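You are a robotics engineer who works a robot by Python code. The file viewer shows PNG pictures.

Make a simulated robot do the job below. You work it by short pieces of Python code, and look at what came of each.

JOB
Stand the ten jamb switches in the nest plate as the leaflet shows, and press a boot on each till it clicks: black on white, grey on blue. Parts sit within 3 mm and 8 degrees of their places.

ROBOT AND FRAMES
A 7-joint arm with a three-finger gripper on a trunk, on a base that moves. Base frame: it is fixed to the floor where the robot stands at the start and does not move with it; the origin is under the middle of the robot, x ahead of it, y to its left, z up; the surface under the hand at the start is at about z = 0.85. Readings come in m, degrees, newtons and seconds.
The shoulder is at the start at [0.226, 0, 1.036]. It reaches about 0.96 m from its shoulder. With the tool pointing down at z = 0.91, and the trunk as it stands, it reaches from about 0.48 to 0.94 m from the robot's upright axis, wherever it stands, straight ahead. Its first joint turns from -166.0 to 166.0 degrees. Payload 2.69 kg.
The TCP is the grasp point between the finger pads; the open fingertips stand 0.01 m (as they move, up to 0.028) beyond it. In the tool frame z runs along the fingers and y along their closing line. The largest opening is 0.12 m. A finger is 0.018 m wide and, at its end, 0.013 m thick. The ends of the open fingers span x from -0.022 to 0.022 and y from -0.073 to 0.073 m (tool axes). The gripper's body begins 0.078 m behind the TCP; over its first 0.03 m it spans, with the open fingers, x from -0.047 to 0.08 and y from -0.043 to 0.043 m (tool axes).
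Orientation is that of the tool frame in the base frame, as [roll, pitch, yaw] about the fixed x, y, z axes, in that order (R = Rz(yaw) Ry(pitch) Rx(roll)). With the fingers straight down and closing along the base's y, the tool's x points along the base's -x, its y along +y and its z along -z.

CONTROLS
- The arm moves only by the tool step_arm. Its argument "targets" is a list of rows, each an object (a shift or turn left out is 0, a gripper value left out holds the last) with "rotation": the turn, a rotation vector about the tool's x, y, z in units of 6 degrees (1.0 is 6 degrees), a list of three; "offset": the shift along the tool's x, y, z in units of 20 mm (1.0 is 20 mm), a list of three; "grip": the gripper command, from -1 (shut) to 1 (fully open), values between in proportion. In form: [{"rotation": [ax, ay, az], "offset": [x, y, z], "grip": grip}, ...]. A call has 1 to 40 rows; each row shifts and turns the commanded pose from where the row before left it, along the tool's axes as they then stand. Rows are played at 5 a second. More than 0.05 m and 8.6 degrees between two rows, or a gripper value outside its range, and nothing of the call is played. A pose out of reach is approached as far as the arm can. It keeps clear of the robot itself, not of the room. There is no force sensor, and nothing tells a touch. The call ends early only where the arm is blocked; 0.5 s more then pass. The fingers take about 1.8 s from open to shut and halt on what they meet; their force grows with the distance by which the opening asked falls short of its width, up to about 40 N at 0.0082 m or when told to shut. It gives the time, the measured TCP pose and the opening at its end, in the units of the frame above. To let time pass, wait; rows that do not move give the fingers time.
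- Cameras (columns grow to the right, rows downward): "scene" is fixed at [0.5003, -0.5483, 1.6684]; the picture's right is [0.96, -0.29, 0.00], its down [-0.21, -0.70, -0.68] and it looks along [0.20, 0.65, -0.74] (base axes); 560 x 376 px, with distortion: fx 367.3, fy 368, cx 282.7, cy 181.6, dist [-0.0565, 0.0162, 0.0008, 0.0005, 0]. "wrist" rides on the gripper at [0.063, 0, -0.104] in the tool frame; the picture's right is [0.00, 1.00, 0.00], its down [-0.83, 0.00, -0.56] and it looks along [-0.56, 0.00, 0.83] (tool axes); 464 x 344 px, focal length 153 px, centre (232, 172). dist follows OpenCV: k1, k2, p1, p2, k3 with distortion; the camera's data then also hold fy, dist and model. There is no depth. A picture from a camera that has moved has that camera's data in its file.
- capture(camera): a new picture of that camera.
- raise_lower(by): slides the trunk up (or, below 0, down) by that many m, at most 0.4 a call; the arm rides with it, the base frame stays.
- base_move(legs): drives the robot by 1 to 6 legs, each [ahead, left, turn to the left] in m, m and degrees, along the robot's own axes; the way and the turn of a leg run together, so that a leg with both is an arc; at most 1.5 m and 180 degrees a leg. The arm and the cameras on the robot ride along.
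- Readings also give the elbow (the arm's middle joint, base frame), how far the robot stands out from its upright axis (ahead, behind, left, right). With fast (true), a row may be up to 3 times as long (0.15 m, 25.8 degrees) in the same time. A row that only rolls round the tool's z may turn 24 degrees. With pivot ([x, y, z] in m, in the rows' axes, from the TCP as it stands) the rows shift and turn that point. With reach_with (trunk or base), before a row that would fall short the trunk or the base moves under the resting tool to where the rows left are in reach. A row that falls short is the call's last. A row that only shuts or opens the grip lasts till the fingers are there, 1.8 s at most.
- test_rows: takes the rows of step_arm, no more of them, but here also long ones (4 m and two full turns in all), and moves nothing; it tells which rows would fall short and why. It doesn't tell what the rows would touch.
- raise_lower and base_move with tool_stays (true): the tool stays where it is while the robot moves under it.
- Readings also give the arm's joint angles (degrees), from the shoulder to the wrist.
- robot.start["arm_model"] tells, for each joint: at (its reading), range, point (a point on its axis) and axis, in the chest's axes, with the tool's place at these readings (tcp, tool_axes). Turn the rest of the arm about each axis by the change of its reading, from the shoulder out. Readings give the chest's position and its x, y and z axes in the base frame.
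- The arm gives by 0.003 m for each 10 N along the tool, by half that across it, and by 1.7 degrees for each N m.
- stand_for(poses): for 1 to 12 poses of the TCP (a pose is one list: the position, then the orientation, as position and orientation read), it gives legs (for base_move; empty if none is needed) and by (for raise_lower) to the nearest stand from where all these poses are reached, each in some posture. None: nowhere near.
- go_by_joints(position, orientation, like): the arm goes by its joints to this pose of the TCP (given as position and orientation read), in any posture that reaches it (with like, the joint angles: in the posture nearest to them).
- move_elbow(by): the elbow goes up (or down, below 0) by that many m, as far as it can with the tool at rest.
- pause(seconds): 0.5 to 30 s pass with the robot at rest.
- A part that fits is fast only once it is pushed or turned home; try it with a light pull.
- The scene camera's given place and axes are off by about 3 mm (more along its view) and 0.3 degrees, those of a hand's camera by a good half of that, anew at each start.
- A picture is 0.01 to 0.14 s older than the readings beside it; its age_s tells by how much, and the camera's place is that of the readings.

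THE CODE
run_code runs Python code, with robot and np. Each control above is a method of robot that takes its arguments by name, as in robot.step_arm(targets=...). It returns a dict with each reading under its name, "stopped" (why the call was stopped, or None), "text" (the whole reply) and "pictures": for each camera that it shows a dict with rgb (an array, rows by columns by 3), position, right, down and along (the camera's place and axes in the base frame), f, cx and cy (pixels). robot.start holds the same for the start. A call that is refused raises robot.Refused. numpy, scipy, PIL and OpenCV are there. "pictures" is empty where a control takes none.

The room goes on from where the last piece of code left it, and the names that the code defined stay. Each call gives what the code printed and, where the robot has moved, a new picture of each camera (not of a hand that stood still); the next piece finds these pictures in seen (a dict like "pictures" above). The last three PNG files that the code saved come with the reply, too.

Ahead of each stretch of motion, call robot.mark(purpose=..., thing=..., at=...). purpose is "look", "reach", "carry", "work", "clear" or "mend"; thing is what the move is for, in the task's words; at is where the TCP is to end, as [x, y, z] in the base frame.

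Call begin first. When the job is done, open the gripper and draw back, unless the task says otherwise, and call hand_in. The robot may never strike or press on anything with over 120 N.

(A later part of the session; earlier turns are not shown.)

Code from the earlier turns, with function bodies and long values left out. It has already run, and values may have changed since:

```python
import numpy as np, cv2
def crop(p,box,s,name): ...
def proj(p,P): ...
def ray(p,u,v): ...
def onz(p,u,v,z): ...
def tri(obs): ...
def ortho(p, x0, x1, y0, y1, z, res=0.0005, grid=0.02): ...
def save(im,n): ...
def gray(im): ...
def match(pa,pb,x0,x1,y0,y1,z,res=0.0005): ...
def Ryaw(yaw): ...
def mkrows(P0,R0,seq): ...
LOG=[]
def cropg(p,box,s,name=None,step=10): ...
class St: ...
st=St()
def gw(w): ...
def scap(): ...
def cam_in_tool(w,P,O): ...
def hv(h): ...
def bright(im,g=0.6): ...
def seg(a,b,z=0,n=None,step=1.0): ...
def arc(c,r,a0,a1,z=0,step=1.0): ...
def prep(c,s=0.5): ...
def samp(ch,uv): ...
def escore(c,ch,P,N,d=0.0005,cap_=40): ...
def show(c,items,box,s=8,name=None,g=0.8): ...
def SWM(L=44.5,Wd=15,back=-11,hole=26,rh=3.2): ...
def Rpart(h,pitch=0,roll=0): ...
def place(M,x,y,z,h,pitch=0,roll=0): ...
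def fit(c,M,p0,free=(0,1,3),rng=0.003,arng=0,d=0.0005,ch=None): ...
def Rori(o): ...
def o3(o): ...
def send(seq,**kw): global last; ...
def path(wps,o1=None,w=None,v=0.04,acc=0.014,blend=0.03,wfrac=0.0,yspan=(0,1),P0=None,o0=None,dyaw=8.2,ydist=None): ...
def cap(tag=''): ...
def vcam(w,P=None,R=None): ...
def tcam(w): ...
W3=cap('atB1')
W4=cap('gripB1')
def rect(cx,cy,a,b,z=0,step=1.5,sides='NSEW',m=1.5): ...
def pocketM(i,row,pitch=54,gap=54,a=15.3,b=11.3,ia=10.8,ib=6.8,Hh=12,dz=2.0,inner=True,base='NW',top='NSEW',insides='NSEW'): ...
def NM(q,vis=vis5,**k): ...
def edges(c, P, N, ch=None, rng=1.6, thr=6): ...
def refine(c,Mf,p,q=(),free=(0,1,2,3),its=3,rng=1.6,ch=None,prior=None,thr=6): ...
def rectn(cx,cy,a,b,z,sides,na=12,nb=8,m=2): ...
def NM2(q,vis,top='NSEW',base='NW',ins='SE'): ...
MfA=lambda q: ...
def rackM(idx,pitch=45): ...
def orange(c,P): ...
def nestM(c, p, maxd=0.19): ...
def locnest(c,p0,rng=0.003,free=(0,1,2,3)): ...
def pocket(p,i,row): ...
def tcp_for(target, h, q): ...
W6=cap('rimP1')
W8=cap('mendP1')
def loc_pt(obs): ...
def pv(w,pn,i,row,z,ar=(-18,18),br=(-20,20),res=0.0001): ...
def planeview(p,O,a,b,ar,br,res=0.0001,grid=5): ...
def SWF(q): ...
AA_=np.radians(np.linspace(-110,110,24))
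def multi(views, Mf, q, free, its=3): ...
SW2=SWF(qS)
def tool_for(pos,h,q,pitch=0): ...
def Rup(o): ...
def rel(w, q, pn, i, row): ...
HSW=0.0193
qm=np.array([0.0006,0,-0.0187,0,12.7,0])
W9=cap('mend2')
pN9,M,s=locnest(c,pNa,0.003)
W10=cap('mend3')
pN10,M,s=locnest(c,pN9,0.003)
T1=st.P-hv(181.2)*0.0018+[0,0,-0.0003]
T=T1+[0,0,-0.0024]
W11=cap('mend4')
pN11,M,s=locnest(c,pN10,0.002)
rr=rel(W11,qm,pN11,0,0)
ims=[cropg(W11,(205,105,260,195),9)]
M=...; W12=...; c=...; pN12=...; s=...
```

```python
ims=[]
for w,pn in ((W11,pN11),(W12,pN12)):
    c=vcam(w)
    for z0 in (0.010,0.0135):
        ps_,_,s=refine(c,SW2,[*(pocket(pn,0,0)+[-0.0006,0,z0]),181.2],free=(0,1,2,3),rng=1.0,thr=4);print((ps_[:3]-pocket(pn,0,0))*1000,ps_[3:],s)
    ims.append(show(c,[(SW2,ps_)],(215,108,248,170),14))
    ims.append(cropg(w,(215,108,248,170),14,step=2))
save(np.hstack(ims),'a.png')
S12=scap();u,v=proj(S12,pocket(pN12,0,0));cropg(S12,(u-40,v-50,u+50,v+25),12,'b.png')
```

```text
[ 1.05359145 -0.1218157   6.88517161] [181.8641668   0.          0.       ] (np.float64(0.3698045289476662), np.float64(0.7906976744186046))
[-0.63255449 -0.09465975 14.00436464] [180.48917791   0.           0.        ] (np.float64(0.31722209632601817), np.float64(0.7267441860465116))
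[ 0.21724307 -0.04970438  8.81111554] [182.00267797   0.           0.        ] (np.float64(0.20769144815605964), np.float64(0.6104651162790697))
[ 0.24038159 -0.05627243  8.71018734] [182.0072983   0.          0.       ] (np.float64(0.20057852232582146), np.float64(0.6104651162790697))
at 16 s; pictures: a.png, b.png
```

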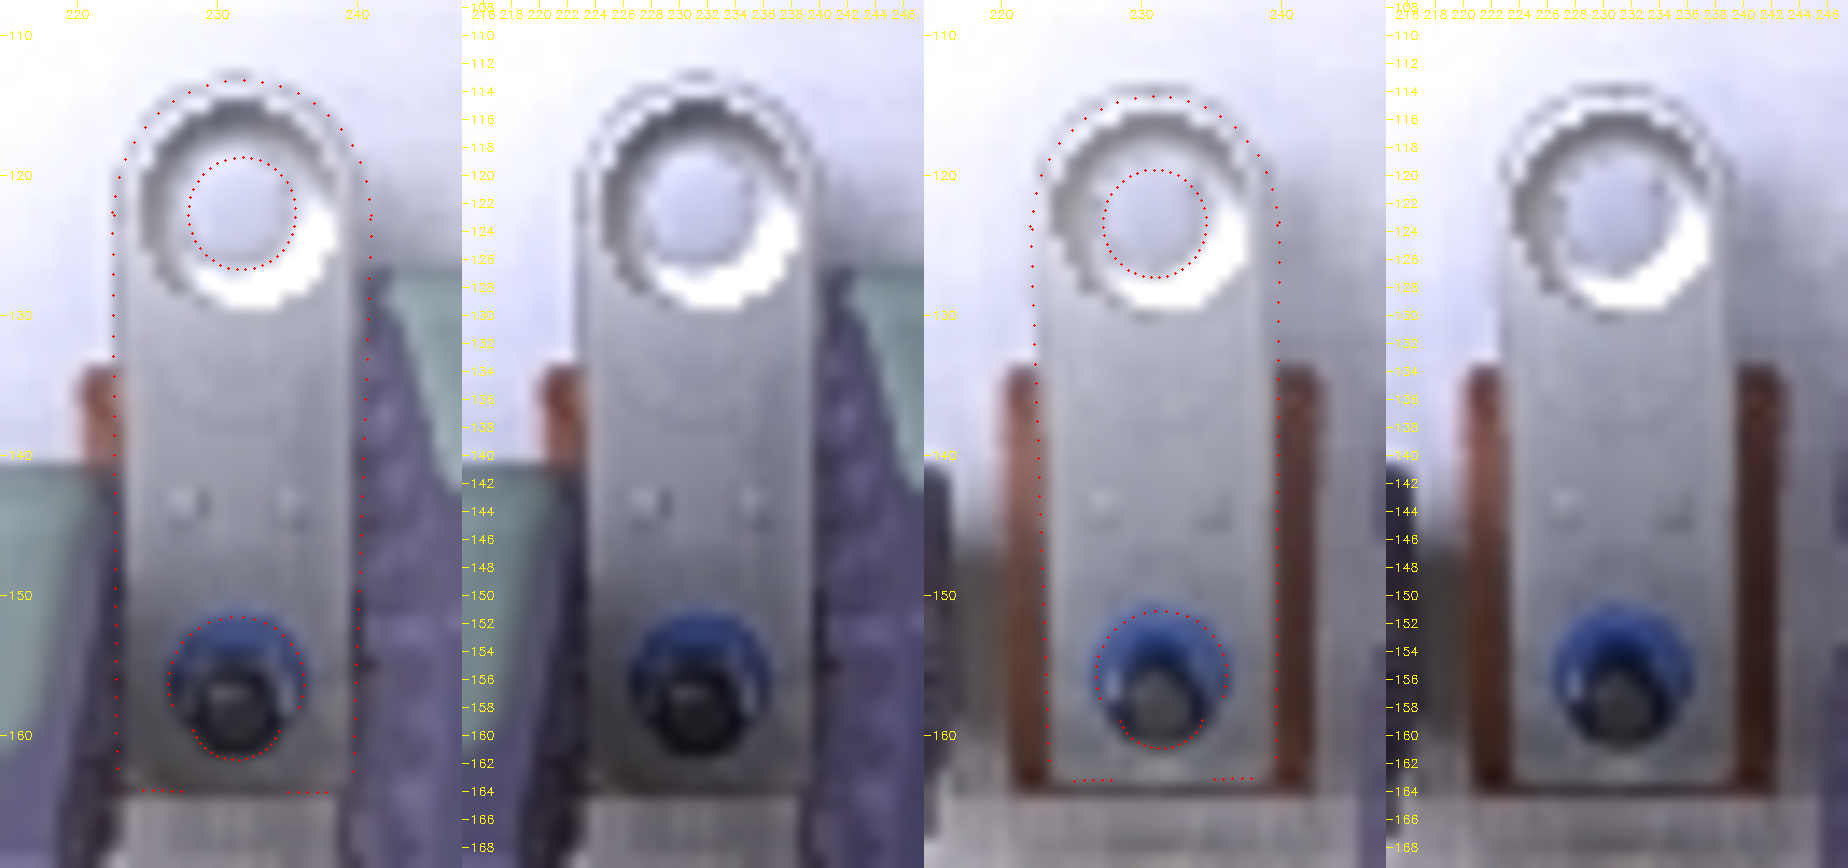

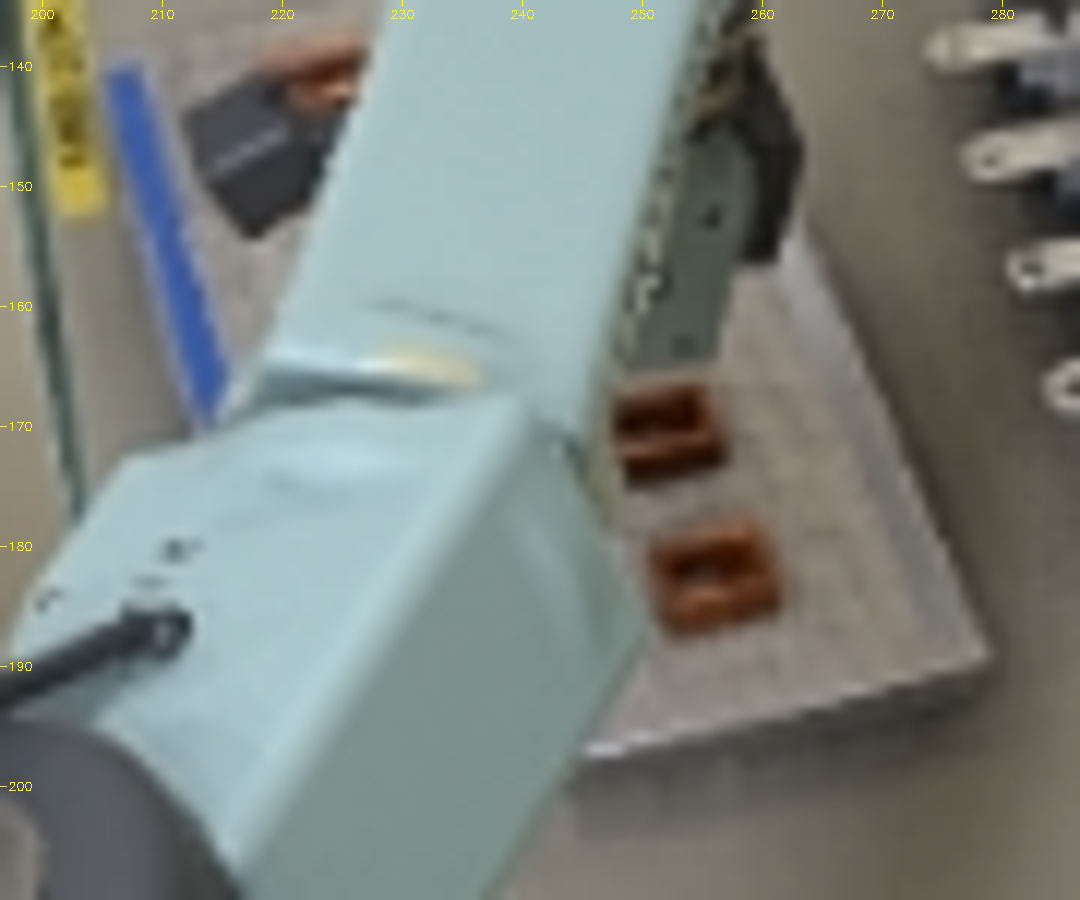

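```python
def rackpos(i): return np.array([0.7590,0.0722,0.8788])+hv(266.8)*0.045*i
def fit_sw_tool(w,p0=(0.001,0,-0.0227,0,0),free=(0,1,3)):
    c=tcam(w);q,_=fit(c,SW2,p0,free=(0,1,3),rng=0.003);return refine(c,SW2,q,free=free,rng=1.0)
def fit_row(w,p0,idx):
    # switches of a rack as one rigid row -> true height of the flanges
    c=vcam(w);o=[]
    for i in idx:
        P,N=place(SW2,0,0,0,0,4);o.append(np.c_[P*1000+[0,45*i,0],N[:,:2]])
    M=np.vstack(o);p,_=fit(c,M,p0,free=(0,1,3),rng=0.003);return refine(c,M,p,free=(0,1,2,3),rng=1.2)
def go_switch(p,h=176.9,flip=False,lift=0.035,name='blue jamb switch',top=0.952):
    Rp=Rpart(h,4);G=p+Rp.apply([-0.001,0,0.0227]);o=(h-180,-4) if flip else (h,4)
    robot.mark(purpose='clear',thing=name,at=[st.P[0],st.P[1],top])
    robot.mark(purpose='reach',thing=name,at=G.tolist())
    send(path([[st.P[0],st.P[1],top],G+Rp.apply([0,0,top-G[2]]),G],o,blend=[0.016,0.025],ydist=(0.024,0.025)))
    return cap('atsw')
w=go_switch(rackpos(1))
q,_,s=fit_sw_tool(w);print(np.round(q*[1000,1000,1000,1,1,1],2),s)
pr_,_,s=fit_row(w,[*rackpos(1),176.9],range(4));print(pr_,s,'in tool',Rup(st.o).inv().apply(pr_[:3]-st.P)*1000)
show(tcam(w),[(SW2,q)],(150,90,310,190),8,'a.png')
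S13=scap();u,v=proj(S13,pocket(pN12,0,0));cropg(S13,(u-40,v-50,u+50,v+25),12,'b.png')
```

```text
t 17.9 cmd [0.7559 0.0273 0.9015] [176.9   4.    0. ] err mm [ 1.5 -0.2 -0.2] deg [-0.19  0.21  0.09] w 0.0275 j [67.9, 101.4, -83.6, 106.3, -80.0, 90.1, -137.6] 
[  0.59   0.44 -22.7   -0.05   0.     0.  ] (np.float64(0.11096776457636774), np.float64(0.9476744186046512))
[  0.75661717   0.02679863   0.87936502 176.82957165   0.           0.        ] (np.float64(0.10216460271167481), np.float64(0.9127906976744186)) in tool [  0.8065121    0.46386651 -22.14713346]
at 18 s; pictures: scene, wrist, a.png, b.png
```

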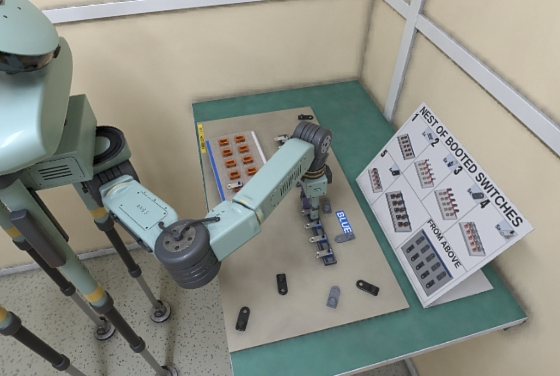

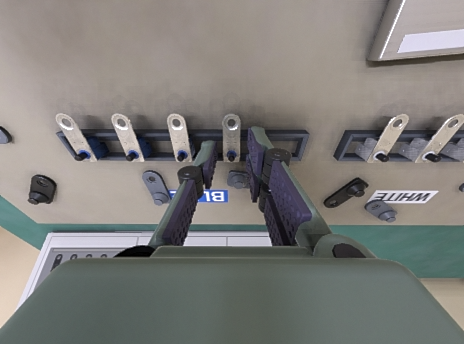

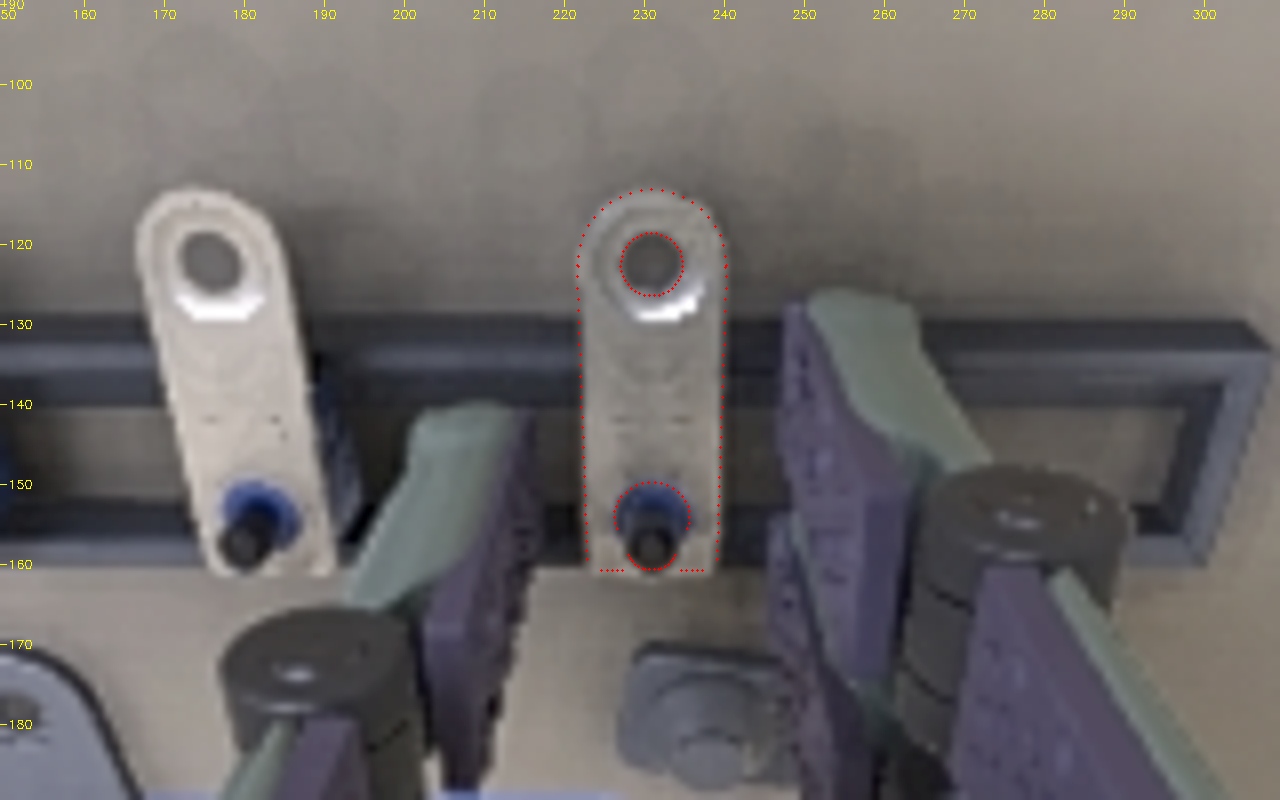

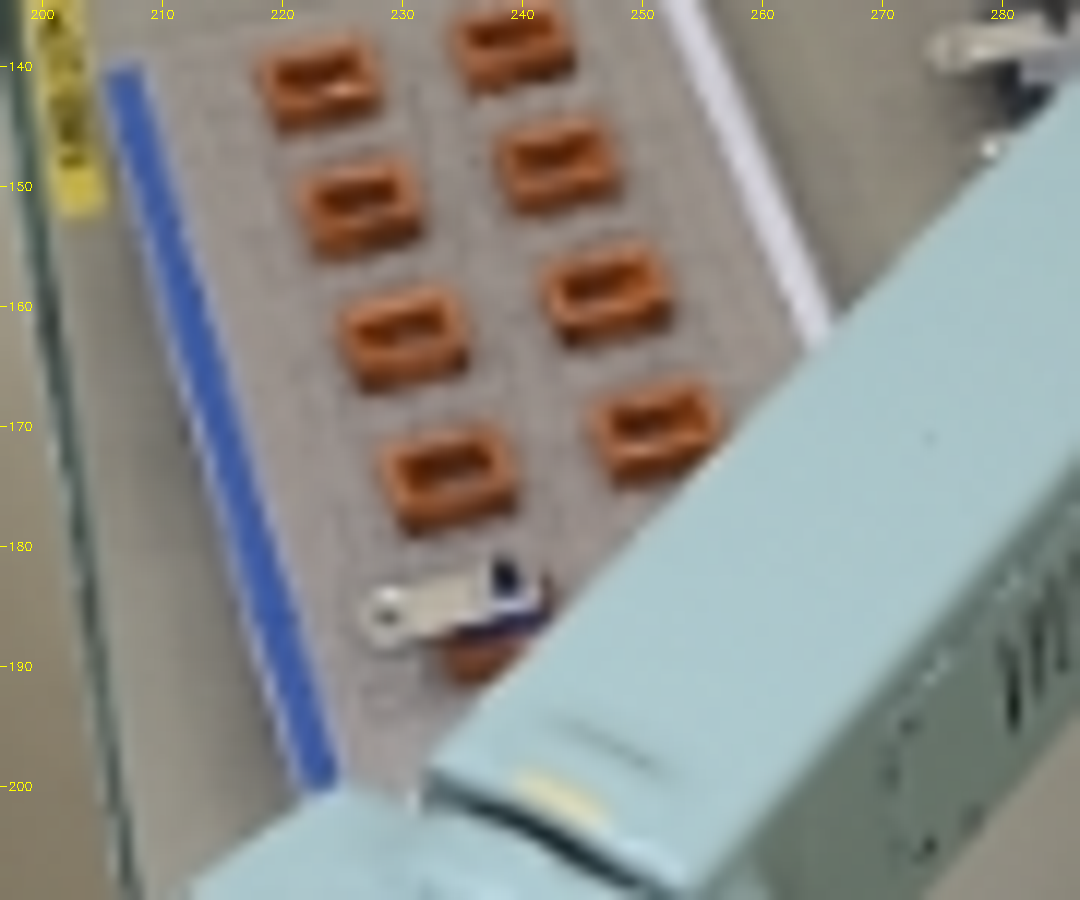

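```python
NEST=np.array([0.5835,0.1655,0.8833,181.25,0,0])
def go_switch(p,h=176.9,flip=False,name='blue jamb switch',top=0.952):
    Rp=Rpart(h,4);G=p+Rp.apply([-0.001,0,0.0227]);o=(h-180,-4) if flip else (h,4)
    robot.mark(purpose='reach',thing=name,at=G.tolist())
    send(path([[st.P[0],st.P[1],top],G+Rp.apply([0,0,top-G[2]]),G],o,blend=[0.016,0.025],ydist=(0.024,0.025)))
    return cap('atsw')
def grip_switch(q0):
    send([(st.P,st.o,0.005)]);w=cap('grip')
    q,_,s=refine(tcam(w),SW2,q0*[1,0,1,1,1,1],free=(0,1,3),rng=1.0);print('in hand',np.round(q*[1000,1000,1000,1,1,1],2),s)
    assert 0.0125<last['width']<0.017
    return q,w
def carry_switch(q,i,row,name,bias=0.0018,hh=None):
    h=NEST[3]-180*row if hh is None else hh
    T,o=tool_for(pocket(NEST,i,row)+hv(h)*bias+[0,0,HSW+0.0045],h,q)
    robot.mark(purpose='carry',thing=name,at=T.tolist())
    up=st.P+Rup(st.o).apply([0,0,0.056])
    send(path([up,[T[0],T[1],0.958],T],o,blend=[0.022,0.016],ydist=(0.035,0.025)))
    w=cap('hover');pn,M,s=locnest(vcam(w),NEST,0.003);print('nest',pn,s,len(M));print('rel',rel(w,q,pn,i,row))
    return w,pn,M
q=np.array([0.0008,0.0004,-0.0222,0,0,0])
q,wg=grip_switch(q)
w,pn,M=carry_switch(q,1,0,'blue jamb switch')
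c=vcam(w)
p0_,_=fit(c,SW2,[*(pocket(pn,0,0)+[0,0,0.009]),181.2],free=(0,1,2,3),rng=0.002);p0_,_,s=refine(c,SW2,p0_,free=(0,1,2,3,4),rng=1.0);print('first switch',(p0_[:3]-pocket(pn,0,0))*1000,p0_[3:],s)
show(c,[(M,pn),(SW2,p0_),(SW2,np.r_[w['cmdP']+Rup(w['o']).apply(q[:3]),w['o'][0]+q[3],0,0])],(150,100,330,200),8,'a.png')
```

```text
t 18.9 cmd [0.7559 0.0273 0.9015] [176.9   4.    0. ] err mm [ 1.4 -0.  -0.1] deg [-0.19  0.21  0.09] w 0.0149 j [67.9, 101.4, -83.6, 106.3, -80.0, 90.1, -137.6] 
in hand [  0.24  -0.16 -22.2    0.36   0.     0.  ] (np.float64(0.18182519341533332), np.float64(0.9302325581395349))
t 21.6 cmd [0.5808 0.2178 0.9293] [180.9   0.    0. ] err mm [ 2.8 -0.1  1.5] deg [0.1  0.1  0.01] w 0.0149 j [58.0, 107.2, -72.6, 135.0, -65.6, 89.5, -101.2] 
nest [  0.58229321   0.1653359    0.88153004 181.42072086   0.           0.        ] (np.float64(0.10445882460996683), np.float64(0.8475247524752475)) 505
rel (array([ 0.43, -0.14, 25.57]), array([ 0.  ,  0.  , -0.17]))
first switch [-0.32809512 -0.06002012  9.17423787] [181.27639141  -4.23633229   0.        ] (np.float64(0.14287537871329972), np.float64(0.6511627906976745))
at 22 s; pictures: scene, wrist, a.png
```

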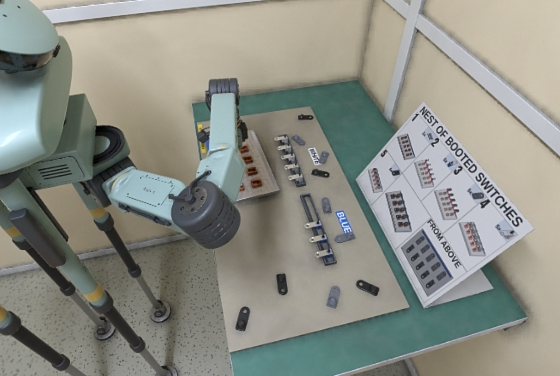

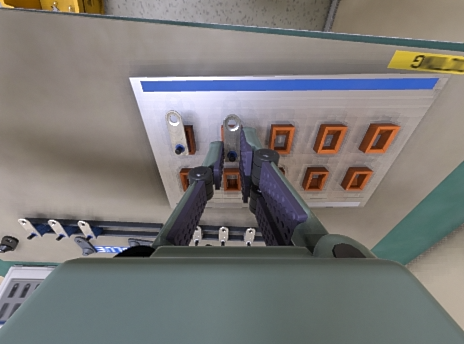

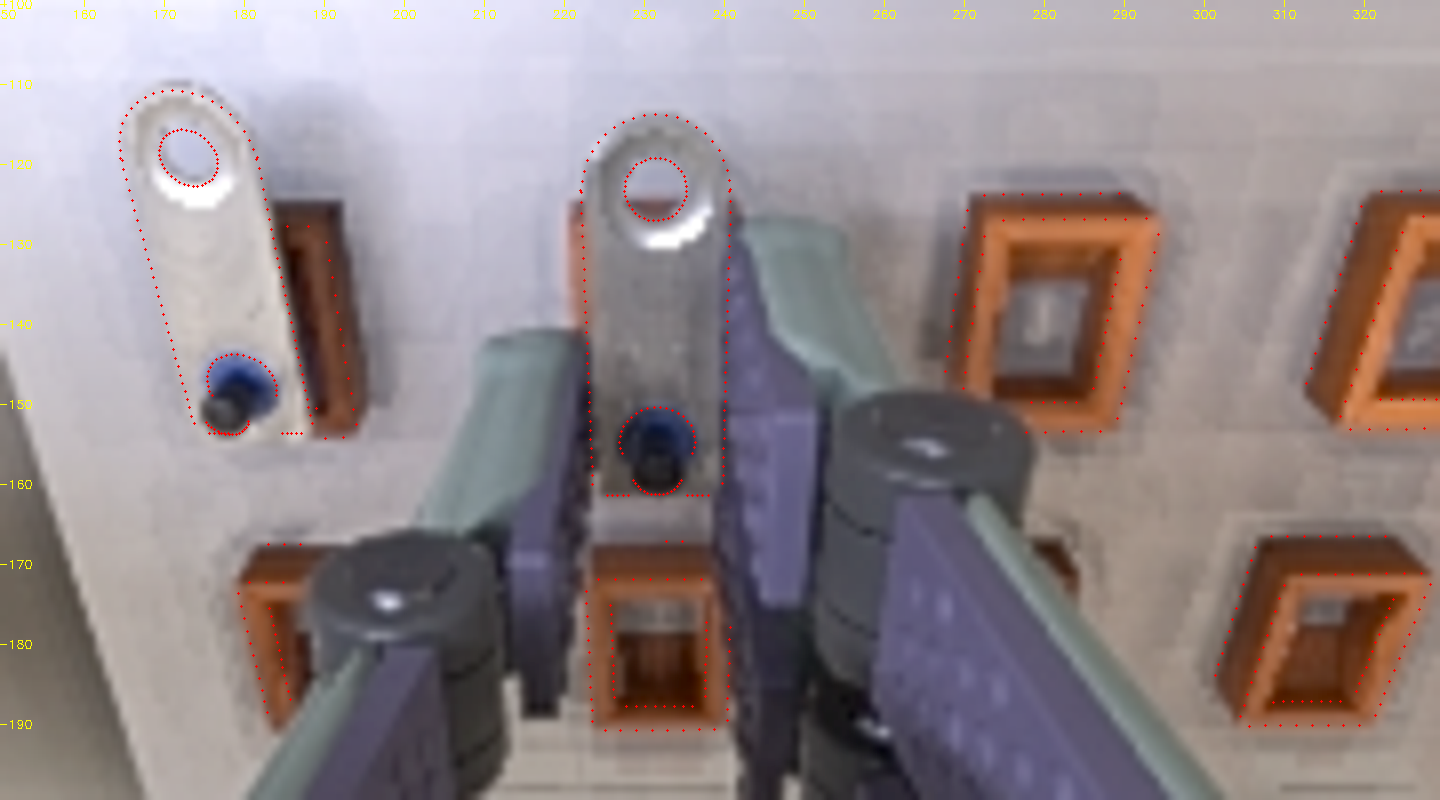

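```python
def delta(w,q,pn,i,row,goal):
    r_,e=rel(w,q,pn,i,row);return Rpart(pn[3]+180*row).apply((np.array(goal)-r_)/1000),e
def enter(w,q,pn,i,row,name,bias=2.0):
    d,e=delta(w,q,pn,i,row,(bias,0,15.6));T=st.P+d;o=st.o-[e[2],0,0]
    robot.mark(purpose='carry',thing=name,at=T.tolist())
    n=max(2,int(np.ceil(-d[2]/0.004)))
    send([(st.P+d*[1,1,0.15],o,None)]+[(st.P+d*[1,1,0.15+0.85*(k+1)/n],o,None) for k in range(n)])
    w=cap('enter');pn,M,s=locnest(vcam(w),pn,0.002);print('nest',pn,s,len(M));print('rel',rel(w,q,pn,i,row))
    q2,_,s=refine(tcam(w),SW2,q,free=(0,1,3),rng=1.0);print('in hand',np.round(q2*[1000,1000,1000,1,1,1],2),s)
    return w,pn,q2
def seat(w,q,pn,i,row,name,x=-0.2,z=8.4):
    d,e=delta(w,q,pn,i,row,(x,0,z));T=st.P+d
    robot.mark(purpose='carry',thing=name,at=T.tolist())
    send([(st.P+d*[1,1,0.05],st.o,None),(st.P+d*[1,1,0.35],st.o,None),(st.P+d*[1,1,0.7],st.o,None),(T,st.o,None)])
    w=cap('seat');pn,M,s=locnest(vcam(w),pn,0.002);print('nest',pn,s,len(M));print('rel',rel(w,q,pn,i,row))
    q2,_,s=refine(tcam(w),SW2,q,free=(0,1,3),rng=1.0);print('in hand',np.round(q2*[1000,1000,1000,1,1,1],2),s)
    return w,pn,q2
wh=w
we,pn,q2=enter(w,q,pn,1,0,'blue jamb switch')
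ims=[cropg(x,(205,105,260,195),8) for x in (wh,we)]
r_=rel(we,q,pn,1,0)[0]
if r_[2]<17 and abs(q2[0]-q[0])<0.0006:
    ws,pn,q3=seat(we,q,pn,1,0,'blue jamb switch');ims.append(cropg(ws,(205,105,260,195),8))
save(np.hstack(ims),'a.png')
```

```text
t 22.8 cmd [0.5792 0.2176 0.9193] [181.1   0.    0. ] err mm [2.2 1.1 1.6] deg [ 0.1   0.   -0.16] w 0.0149 j [57.9, 106.7, -74.0, 136.0, -67.0, 88.6, -100.7] 
nest [  0.58260952   0.16512883   0.88217413 181.56306237   0.           0.        ] (np.float64(0.1011401447102669), np.float64(0.9027237354085603)) 514
rel (array([ 2.18, -0.22, 14.96]), array([ 0.  ,  0.  , -0.14]))
in hand [  0.19  -0.14 -22.2    0.     0.     0.  ] (np.float64(0.2898175609781922), np.float64(0.7674418604651163))
t 23.7 cmd [0.5816 0.2175 0.9128] [181.1   0.    0. ] err mm [1.3 1.6 2.3] deg [ 0.1  -0.1  -0.36] w 0.0149 j [57.8, 106.3, -74.9, 136.0, -68.0, 88.2, -100.7] 
nest [  0.58282985   0.16499215   0.88027362 181.51148432   0.           0.        ] (np.float64(0.10282958341560208), np.float64(0.90234375)) 512
rel (array([ 0.07, -0.14, 10.3 ]), array([ 0.  ,  0.  , -0.09]))
in hand [  0.15  -0.11 -22.2   -0.01   0.     0.  ] (np.float64(0.3010665592546201), np.float64(0.7732558139534884))
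at 24 s; pictures: scene, wrist, a.png
```

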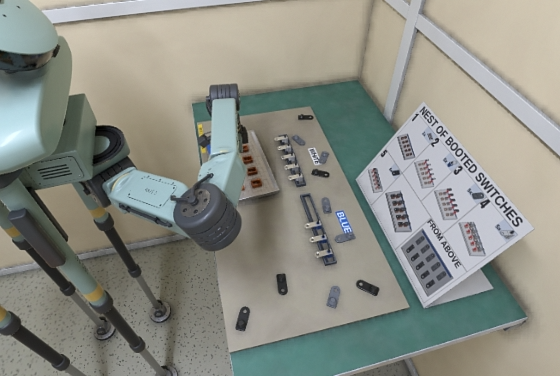

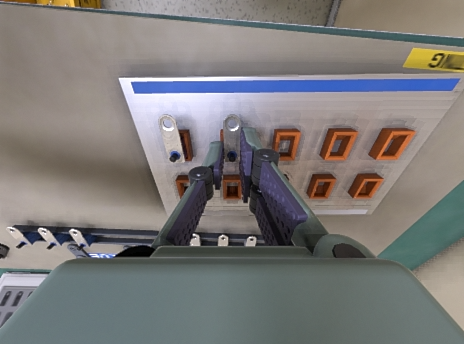

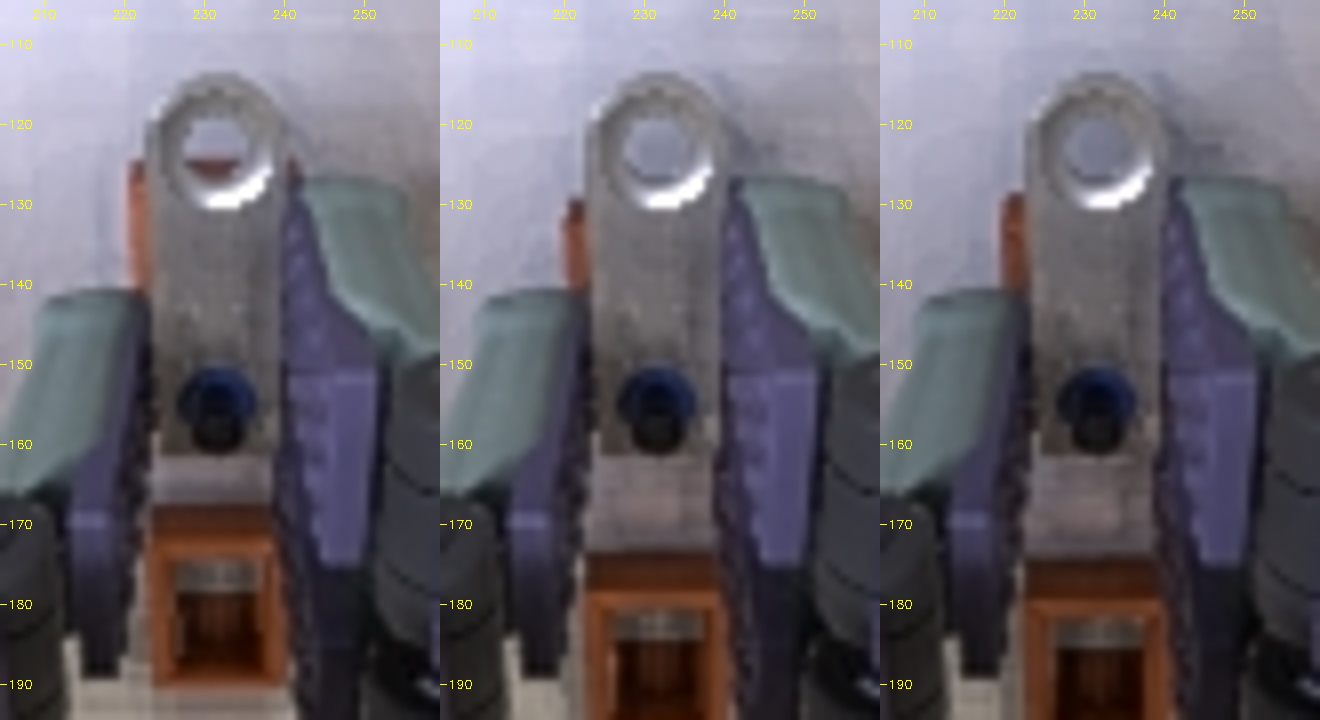

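```python
def release(name,w=0.028):
    robot.mark(purpose='clear',thing=name,at=st.P.tolist());send([(st.P,st.o,w)])
def seated(w,pn,i,row,z=0.0092):
    c=vcam(w);h=pn[3]+180*row
    p,_=fit(c,SW2,[*(pocket(pn,i,row)+[0,0,z]),h],free=(0,1,3),rng=0.0008);p,_,s=refine(c,SW2,p,free=(0,1,2,3),rng=1.0,thr=4)
    print('switch',i,row,np.round(Rpart(h).inv().apply(p[:3]-pocket(pn,i,row))*1000,2),round(p[3]-h,1),s);return p
def blue_cycle(k):
    global w,q,pn
    name='blue jamb switch'
    w=go_switch(rackpos(k)+[-0.0003,-0.0004,0])
    if k<4:
        pr_,_,s=fit_row(w,[*rackpos(k),176.9],range(5-k));z=Rup(st.o).inv().apply(pr_[:3]-st.P)[2]
        print('row z',z)
    if k>=3: z=-0.0224
    q,_,s=fit_sw_tool(w,(0.001,0,z,0,0));print('before grip',np.round(q*[1000,1000,1000,1,1,1],2),s)
    assert abs(q[1])<0.0025 and -0.0015<q[0]<0.0035 and -0.0245<z<-0.0205
    q,wg=grip_switch(q)
    wh,pn,M=carry_switch(q,k,0,name,bias=0.0028)
    items=[(SW2,seated(wh,pn,j,0)) for j in range(max(0,k-2),k)]
    ims=[show(vcam(wh),items,(110,100,260,195),6)]
    save(ims[0],'a.png')
    r_=rel(wh,q,pn,k,0)[0];assert np.abs(r_[:2]).max()<5 and 20<r_[2]<28
    we,pn,q2=enter(wh,q,pn,k,0,name);ims.append(cropg(we,(205,100,260,195),6));save(np.hstack(ims),'a.png')
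    assert rel(we,q,pn,k,0)[0][2]<17 and abs(q2[0]-q[0])<0.0006
    ws,pn,q3=seat(we,q,pn,k,0,name,z=8.8);ims.append(cropg(ws,(205,100,260,195),6));save(np.hstack(ims),'a.png')
release('blue jamb switch')
w=cap('rel');pn,M,s=locnest(vcam(w),pn,0.002);seated(w,pn,1,0);seated(w,pn,0,0)
blue_cycle(2)
```

```text
t 24.5 cmd [0.5816 0.2175 0.9128] [181.1   0.    0. ] err mm [1.2 0.5 0.2] deg [-0.3   0.1  -0.26] w 0.0274 j [57.4, 106.5, -75.4, 136.0, -68.2, 88.3, -100.5] 
switch 1 0 [-2.87  0.55  0.83] -0.5 (np.float64(0.16874478979047836), np.float64(0.7267441860465116))
switch 0 0 [-1.05  0.37  7.29] 1.5 (np.float64(0.10632706559159323), np.float64(0.7790697674418605))
t 27.4 cmd [ 0.7531 -0.018   0.9015] [176.9   4.    0. ] err mm [ 2.7  0.7 -1.3] deg [0.12 0.29 0.01] w 0.0274 j [71.4, 96.9, -80.9, 104.0, -83.2, 94.1, -143.5] 
row z -0.021340516305037315
before grip [  0.66   0.41 -21.34  -0.04   0.     0.  ] (np.float64(0.10629779207242251), np.float64(0.9186046511627907))
t 28.3 cmd [ 0.7531 -0.018   0.9015] [176.9   4.    0. ] err mm [ 2.6  1.4 -0.9] deg [-0.21 -0.19  0.09] w 0.015 j [71.6, 96.9, -80.8, 104.5, -83.6, 93.8, -143.2] 
in hand [  0.26  -0.18 -21.34   0.17   0.     0.  ] (np.float64(0.2076325135478227), np.float64(0.9534883720930233))
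t 31.4 cmd [0.5787 0.2702 0.9284] [181.1   0.    0. ] err mm [1.3 0.3 0.8] deg [-0.1   0.1  -0.08] w 0.015 j [47.3, 106.3, -73.4, 132.8, -66.9, 90.6, -92.9] 
nest [  0.58255401   0.16550251   0.88181839 181.24849702   0.           0.        ] (np.float64(0.10608636038452432), np.float64(0.8584070796460177)) 452
rel (array([ 1.86,  0.02, 25.28]), array([0., 0., 0.]))
switch 0 0 [-0.   -1.04 10.38] 1.4 (np.float64(0.18424141930663618), np.float64(0.7267441860465116))
switch 1 0 [1.4  0.49 8.41] -1.3 (np.float64(0.10310310105747868), np.float64(0.6627906976744186))
t 32.5 cmd [0.5785 0.2703 0.9188] [181.1   0.    0. ] err mm [2.8 0.3 1.3] deg [-0.    0.1  -0.08] w 0.015 j [47.0, 105.8, -75.0, 133.1, -68.4, 89.8, -92.8] 
nest [  0.58105588   0.16471387   0.88256716 181.26749741   0.           0.        ] (np.float64(0.11091836438122207), np.float64(0.919661733615222)) 473
rel (array([ 0.45, -0.75, 14.85]), array([ 0.  ,  0.  , -0.02]))
in hand [  0.22  -0.33 -21.34   0.62   0.     0.  ] (np.float64(0.23105764735133588), np.float64(0.7848837209302325))
t 33.5 cmd [0.5792 0.2695 0.9127] [181.1   0.    0. ] err mm [1.  1.4 2.3] deg [-0.   -0.   -0.08] w 0.015 j [47.0, 105.4, -75.6, 133.5, -69.1, 89.4, -92.7] 
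nest [  0.58197567   0.16420045   0.88104051 181.27376897   0.           0.        ] (np.float64(0.1146899856617086), np.float64(0.913135593220339)) 472
rel (array([ 0.69, -0.54, 10.33]), array([ 0.  ,  0.  , -0.02]))
in hand [  0.22  -0.2  -21.34   0.83   0.     0.  ] (np.float64(0.30933373101014866), np.float64(0.7790697674418605))
at 34 s; pictures: scene, wrist, a.png
```

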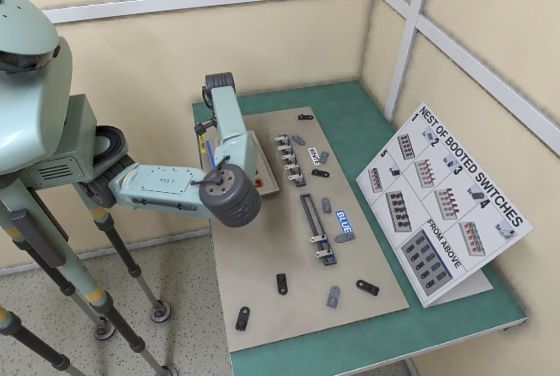

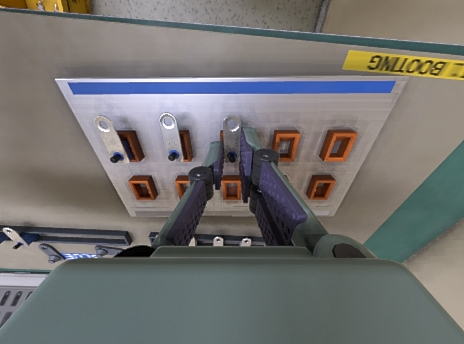

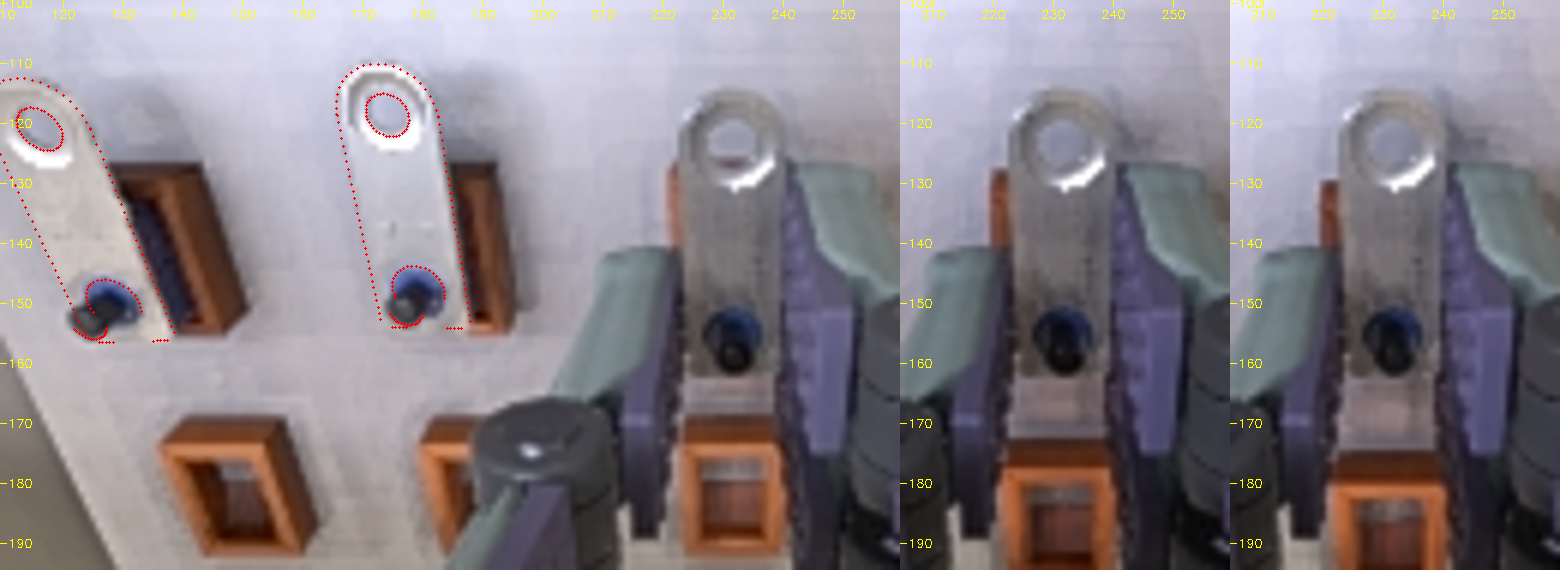

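```python
def enter(w,q,pn,i,row,name,bias=2.4,flip=False):
    d,e=delta(w,q,pn,i,row,(bias,0,15.8));T=st.P+d;o=st.o-[e[2],0,0]
    robot.mark(purpose='carry',thing=name,at=T.tolist())
    n=max(2,int(np.ceil(-d[2]/0.004)))
    send([(st.P+d*[1,1,0.15],o,None)]+[(st.P+d*[1,1,0.15+0.85*(k+1)/n],o,None) for k in range(n)])
    w=cap('enter');pn,M,s=locnest(vcam(w),pn,0.002);print('nest',pn,s,len(M));print('rel',rel(w,q,pn,i,row))
    q2,_,s=refine(tcam(w),SW2,q,free=(0,1,3),rng=1.0);print('in hand',np.round(q2*[1000,1000,1000,1,1,1],2),s)
    return w,pn,q2
release('blue jamb switch')
blue_cycle(3)
```

```text
t 34.3 cmd [0.5792 0.2695 0.9127] [181.1   0.    0. ] err mm [1.3 1.6 0.1] deg [-0.   -0.   -0.08] w 0.0274 j [47.0, 105.4, -75.7, 133.6, -69.3, 89.3, -92.6] 
t 37.5 cmd [ 0.7506 -0.063   0.9015] [176.9   4.    0. ] err mm [0.6 1.6 0.8] deg [ 0.01  0.2  -0.  ] w 0.0274 j [74.8, 96.2, -80.3, 101.5, -84.0, 95.0, -149.3] 
row z -0.02275142238112725
before grip [ -1.16   1.71 -22.4   -0.1    0.     0.  ] (np.float64(0.10302509582878022), np.float64(0.9418604651162791))
t 38.4 cmd [ 0.7506 -0.063   0.9015] [176.9   4.    0. ] err mm [0.6 1.7 0.8] deg [ 0.01  0.1  -0.  ] w 0.0148 j [74.8, 96.2, -80.3, 101.5, -84.0, 95.0, -149.3] 
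in hand [ -1.24  -0.12 -22.4    0.21   0.     0.  ] (np.float64(0.19847741353600673), np.float64(0.936046511627907))
t 41.8 cmd [0.576  0.3228 0.9295] [181.   0.   0.] err mm [ 2.7  1.6 -0.2] deg [-0.    0.1  -0.34] w 0.0148 j [37.2, 108.5, -76.3, 128.5, -67.1, 88.8, -87.4] 
nest [  0.58097736   0.16337742   0.88360613 181.48612778   0.           0.        ] (np.float64(0.19380960830543614), np.float64(0.8398058252427184)) 412
rel (array([-0.43, -2.07, 23.49]), array([ 0.  ,  0.  , -0.24]))
switch 1 0 [ 1.89 -0.31  9.63] -2.8 (np.float64(0.11610395426219591), np.float64(0.6395348837209303))
switch 2 0 [-0.32  0.4   7.56] 0.6 (np.float64(0.1934284644365816), np.float64(0.627906976744186))
t 42.7 cmd [0.5733 0.3206 0.9218] [181.3   0.    0. ] err mm [2.6 2.3 1.1] deg [ 0.1   0.1  -0.08] w 0.0148 j [37.5, 108.0, -76.9, 129.7, -67.9, 88.1, -87.3] 
nest [  0.58111717   0.16248269   0.88334932 181.28567017   0.           0.        ] (np.float64(0.10993606303874828), np.float64(0.861904761904762)) 420
rel (array([ 3.08, -0.89, 16.06]), array([0. , 0. , 0.2]))
in hand [ -1.16  -0.3  -22.4    0.31   0.     0.  ] (np.float64(0.20820476375267388), np.float64(0.7848837209302325))
t 43.8 cmd [0.5766 0.3198 0.9146] [181.3   0.    0. ] err mm [0.9 3.8 1.1] deg [0.3  0.11 0.02] w 0.0148 j [37.6, 107.4, -77.8, 129.6, -68.8, 87.7, -87.7] 
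nest [  0.58138685   0.16142339   0.88236735 181.36201523   0.           0.        ] (np.float64(0.19453829052577468), np.float64(0.8677884615384616)) 416
rel (array([-0.17, -1.07,  9.78]), array([0.  , 0.  , 0.13]))
in hand [ -1.24  -0.29 -22.4    0.26   0.     0.  ] (np.float64(0.285380868675394), np.float64(0.7848837209302325))
at 44 s; pictures: scene, wrist, a.png
```

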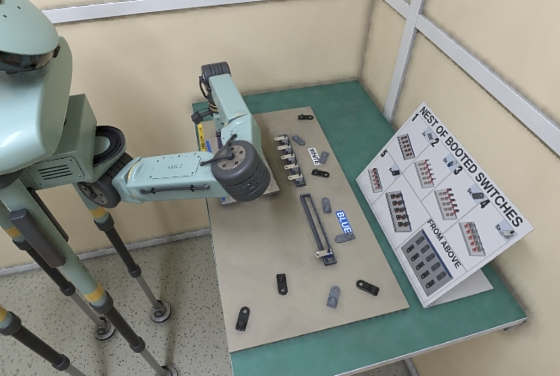

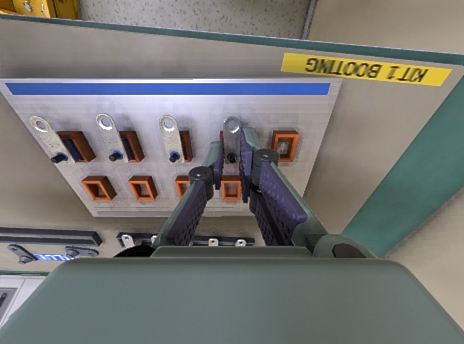

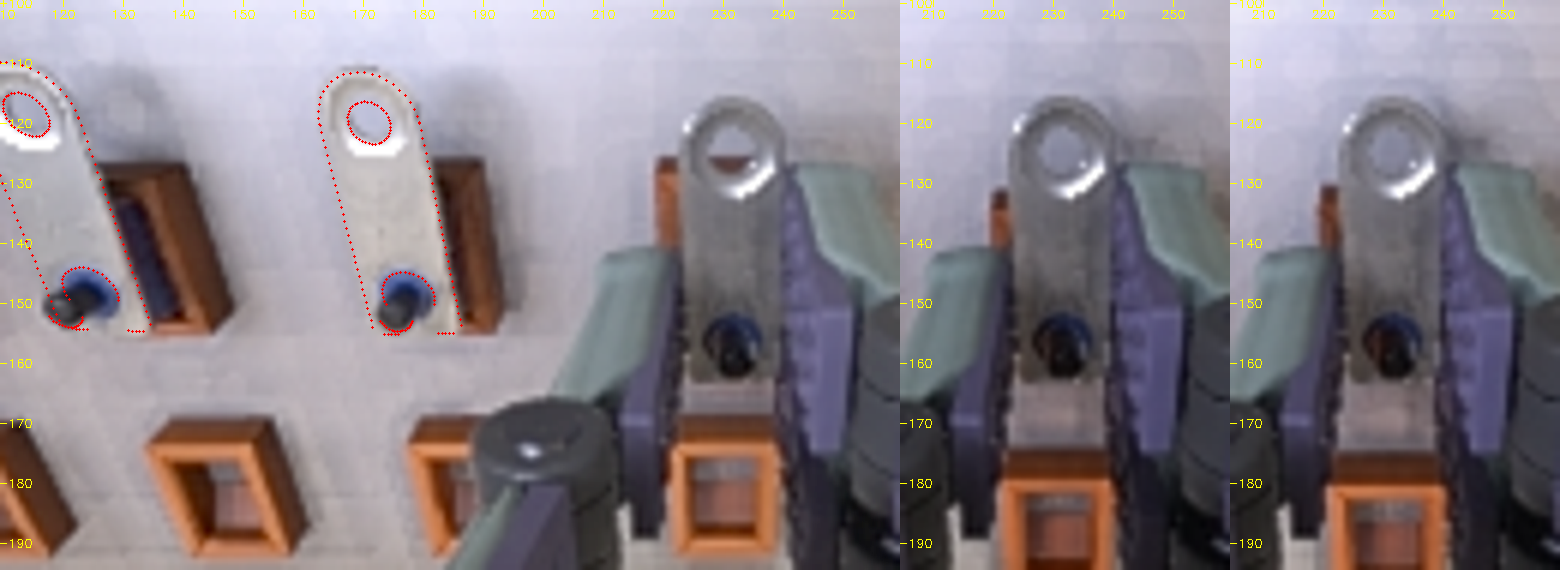

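```python
release('blue jamb switch')
NEST=np.array([0.5820,0.1640,0.8828,181.3,0,0])
_rp=rackpos
def rackpos(i): return _rp(i)+[0.0004,-0.0008,0]
blue_cycle(4)
```

```text
t 44.3 cmd [0.5766 0.3198 0.9146] [181.3   0.    0. ] err mm [2.  0.3 0. ] deg [ 0.1   0.   -0.08] w 0.0275 j [37.8, 107.4, -78.0, 129.8, -69.1, 87.7, -87.7] 
t 47.9 cmd [ 0.7485 -0.1087  0.9015] [176.9   4.    0. ] err mm [0.6 1.  0.1] deg [-0.18  0.31  0.09] w 0.0275 j [77.2, 95.5, -80.1, 96.9, -84.9, 95.8, -156.4] 
before grip [  0.2   -0.97 -22.4   -0.39   0.     0.  ] (np.float64(0.19911913344604792), np.float64(0.9709302325581395))
t 48.9 cmd [ 0.7485 -0.1087  0.9015] [176.9   4.    0. ] err mm [0.6 1.1 0.3] deg [-0.19  0.21  0.09] w 0.0148 j [77.2, 95.5, -80.1, 97.0, -84.9, 95.8, -156.4] 
in hand [ -0.14  -0.09 -22.4   -0.26   0.     0.  ] (np.float64(0.20203625834812433), np.float64(0.9418604651162791))
t 52.7 cmd [0.5743 0.3738 0.929 ] [181.6   0.    0. ] err mm [1.8 1.6 0.4] deg [-0.2  -0.01 -0.16] w 0.0148 j [27.1, 106.8, -77.5, 123.7, -69.2, 90.9, -82.7] 
nest [  0.58086981   0.16376339   0.88335395 181.19863294   0.           0.        ] (np.float64(0.20278689244893844), np.float64(0.7781155015197568)) 329
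rel (array([ 2.04, -0.21, 23.25]), array([0. , 0. , 0.1]))
switch 2 0 [-0.12  0.33  8.55] 0.4 (np.float64(0.17644153203930246), np.float64(0.7209302325581395))
switch 3 0 [1.35 0.99 8.13] -1.0 (np.float64(0.18176700513088723), np.float64(0.6627906976744186))
t 53.6 cmd [0.5739 0.3736 0.9216] [181.5   0.    0. ] err mm [2.4 1.5 1.3] deg [-0.3  -0.11 -0.06] w 0.0148 j [27.2, 106.4, -78.2, 124.3, -70.0, 90.4, -82.4] 
nest [  0.58188325   0.16379104   0.88161616 181.32666885   0.           0.        ] (np.float64(0.10929419124895103), np.float64(0.84593837535014)) 357
rel (array([ 2.94,  0.  , 17.53]), array([ 0.  ,  0.  , -0.13]))
in hand [  0.06   0.06 -22.4   -0.81   0.     0.  ] (np.float64(0.21309908314573217), np.float64(0.7790697674418605))
Traceback (most recent call last):
  File "code34", line 6, in <module>
    blue_cycle(4)
    ~~~~~~~~~~^^^
  File "code32", line 25, in blue_cycle
    assert rel(we,q,pn,k,0)[0][2]<17 and abs(q2[0]-q[0])<0.0006
           ^^^^^^^^^^^^^^^^^^^^^^^^^^^^^^^^^^^^^^^^^^^^^^^^^^^^
AssertionError
at 54 s; pictures: scene, wrist, a.png
```

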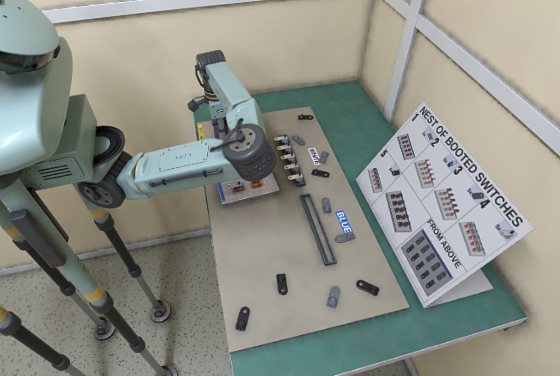

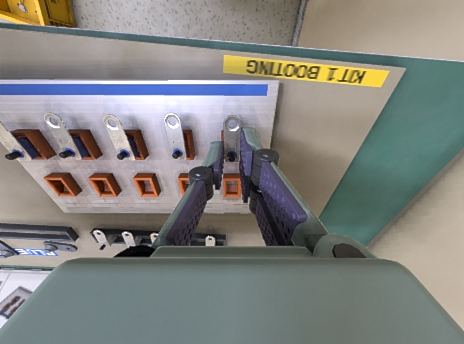

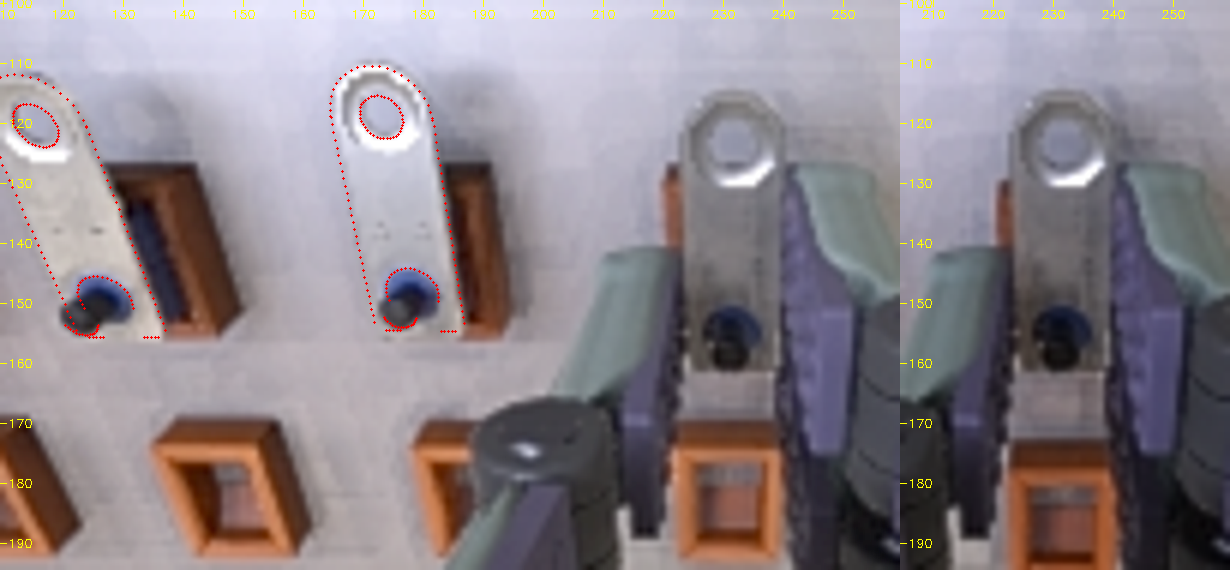

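```python
def plunger(w,show_=True):
    # centre of the collar and of the plunger's top from their outlines
    c=tcam(w);ch=prep(c,0.3)
    Mc=np.c_[-2.64+4.34*np.cos(AA_),4.34*np.sin(AA_),np.full(len(AA_),0.63),np.cos(AA_),np.sin(AA_)]
    Ab=np.radians(np.linspace(95,265,24));Mp=np.c_[-2.64+2.78*np.cos(Ab),2.78*np.sin(Ab),np.full(len(Ab),8.0),np.cos(Ab),np.sin(Ab)]
    a=refine(c,Mc,q,free=(0,1),rng=1.2,ch=ch,thr=3)[0];b=refine(c,Mp,q,free=(0,1),rng=1.4,ch=ch,thr=3)[0]
    return np.round((b-a)[:2]*1000,2)
ims=[]
for x in LOG[-4:]+[LOG[-7],LOG[-8],LOG[-9]]:
    print(x['tag'],plunger(x));ims.append(bright(cropg(x,(223,146,241,166),12,step=4),0.55))
save(np.hstack(ims),'a.png')
```

```text
atsw [0.46 0.02]
grip [0.37 0.44]
hover [0.04 0.12]
enter [0.1  0.08]
hover [ 0.   -0.27]
grip [ 0.14 -0.44]
atsw [0.21 0.16]
at 54 s; pictures: a.png
```

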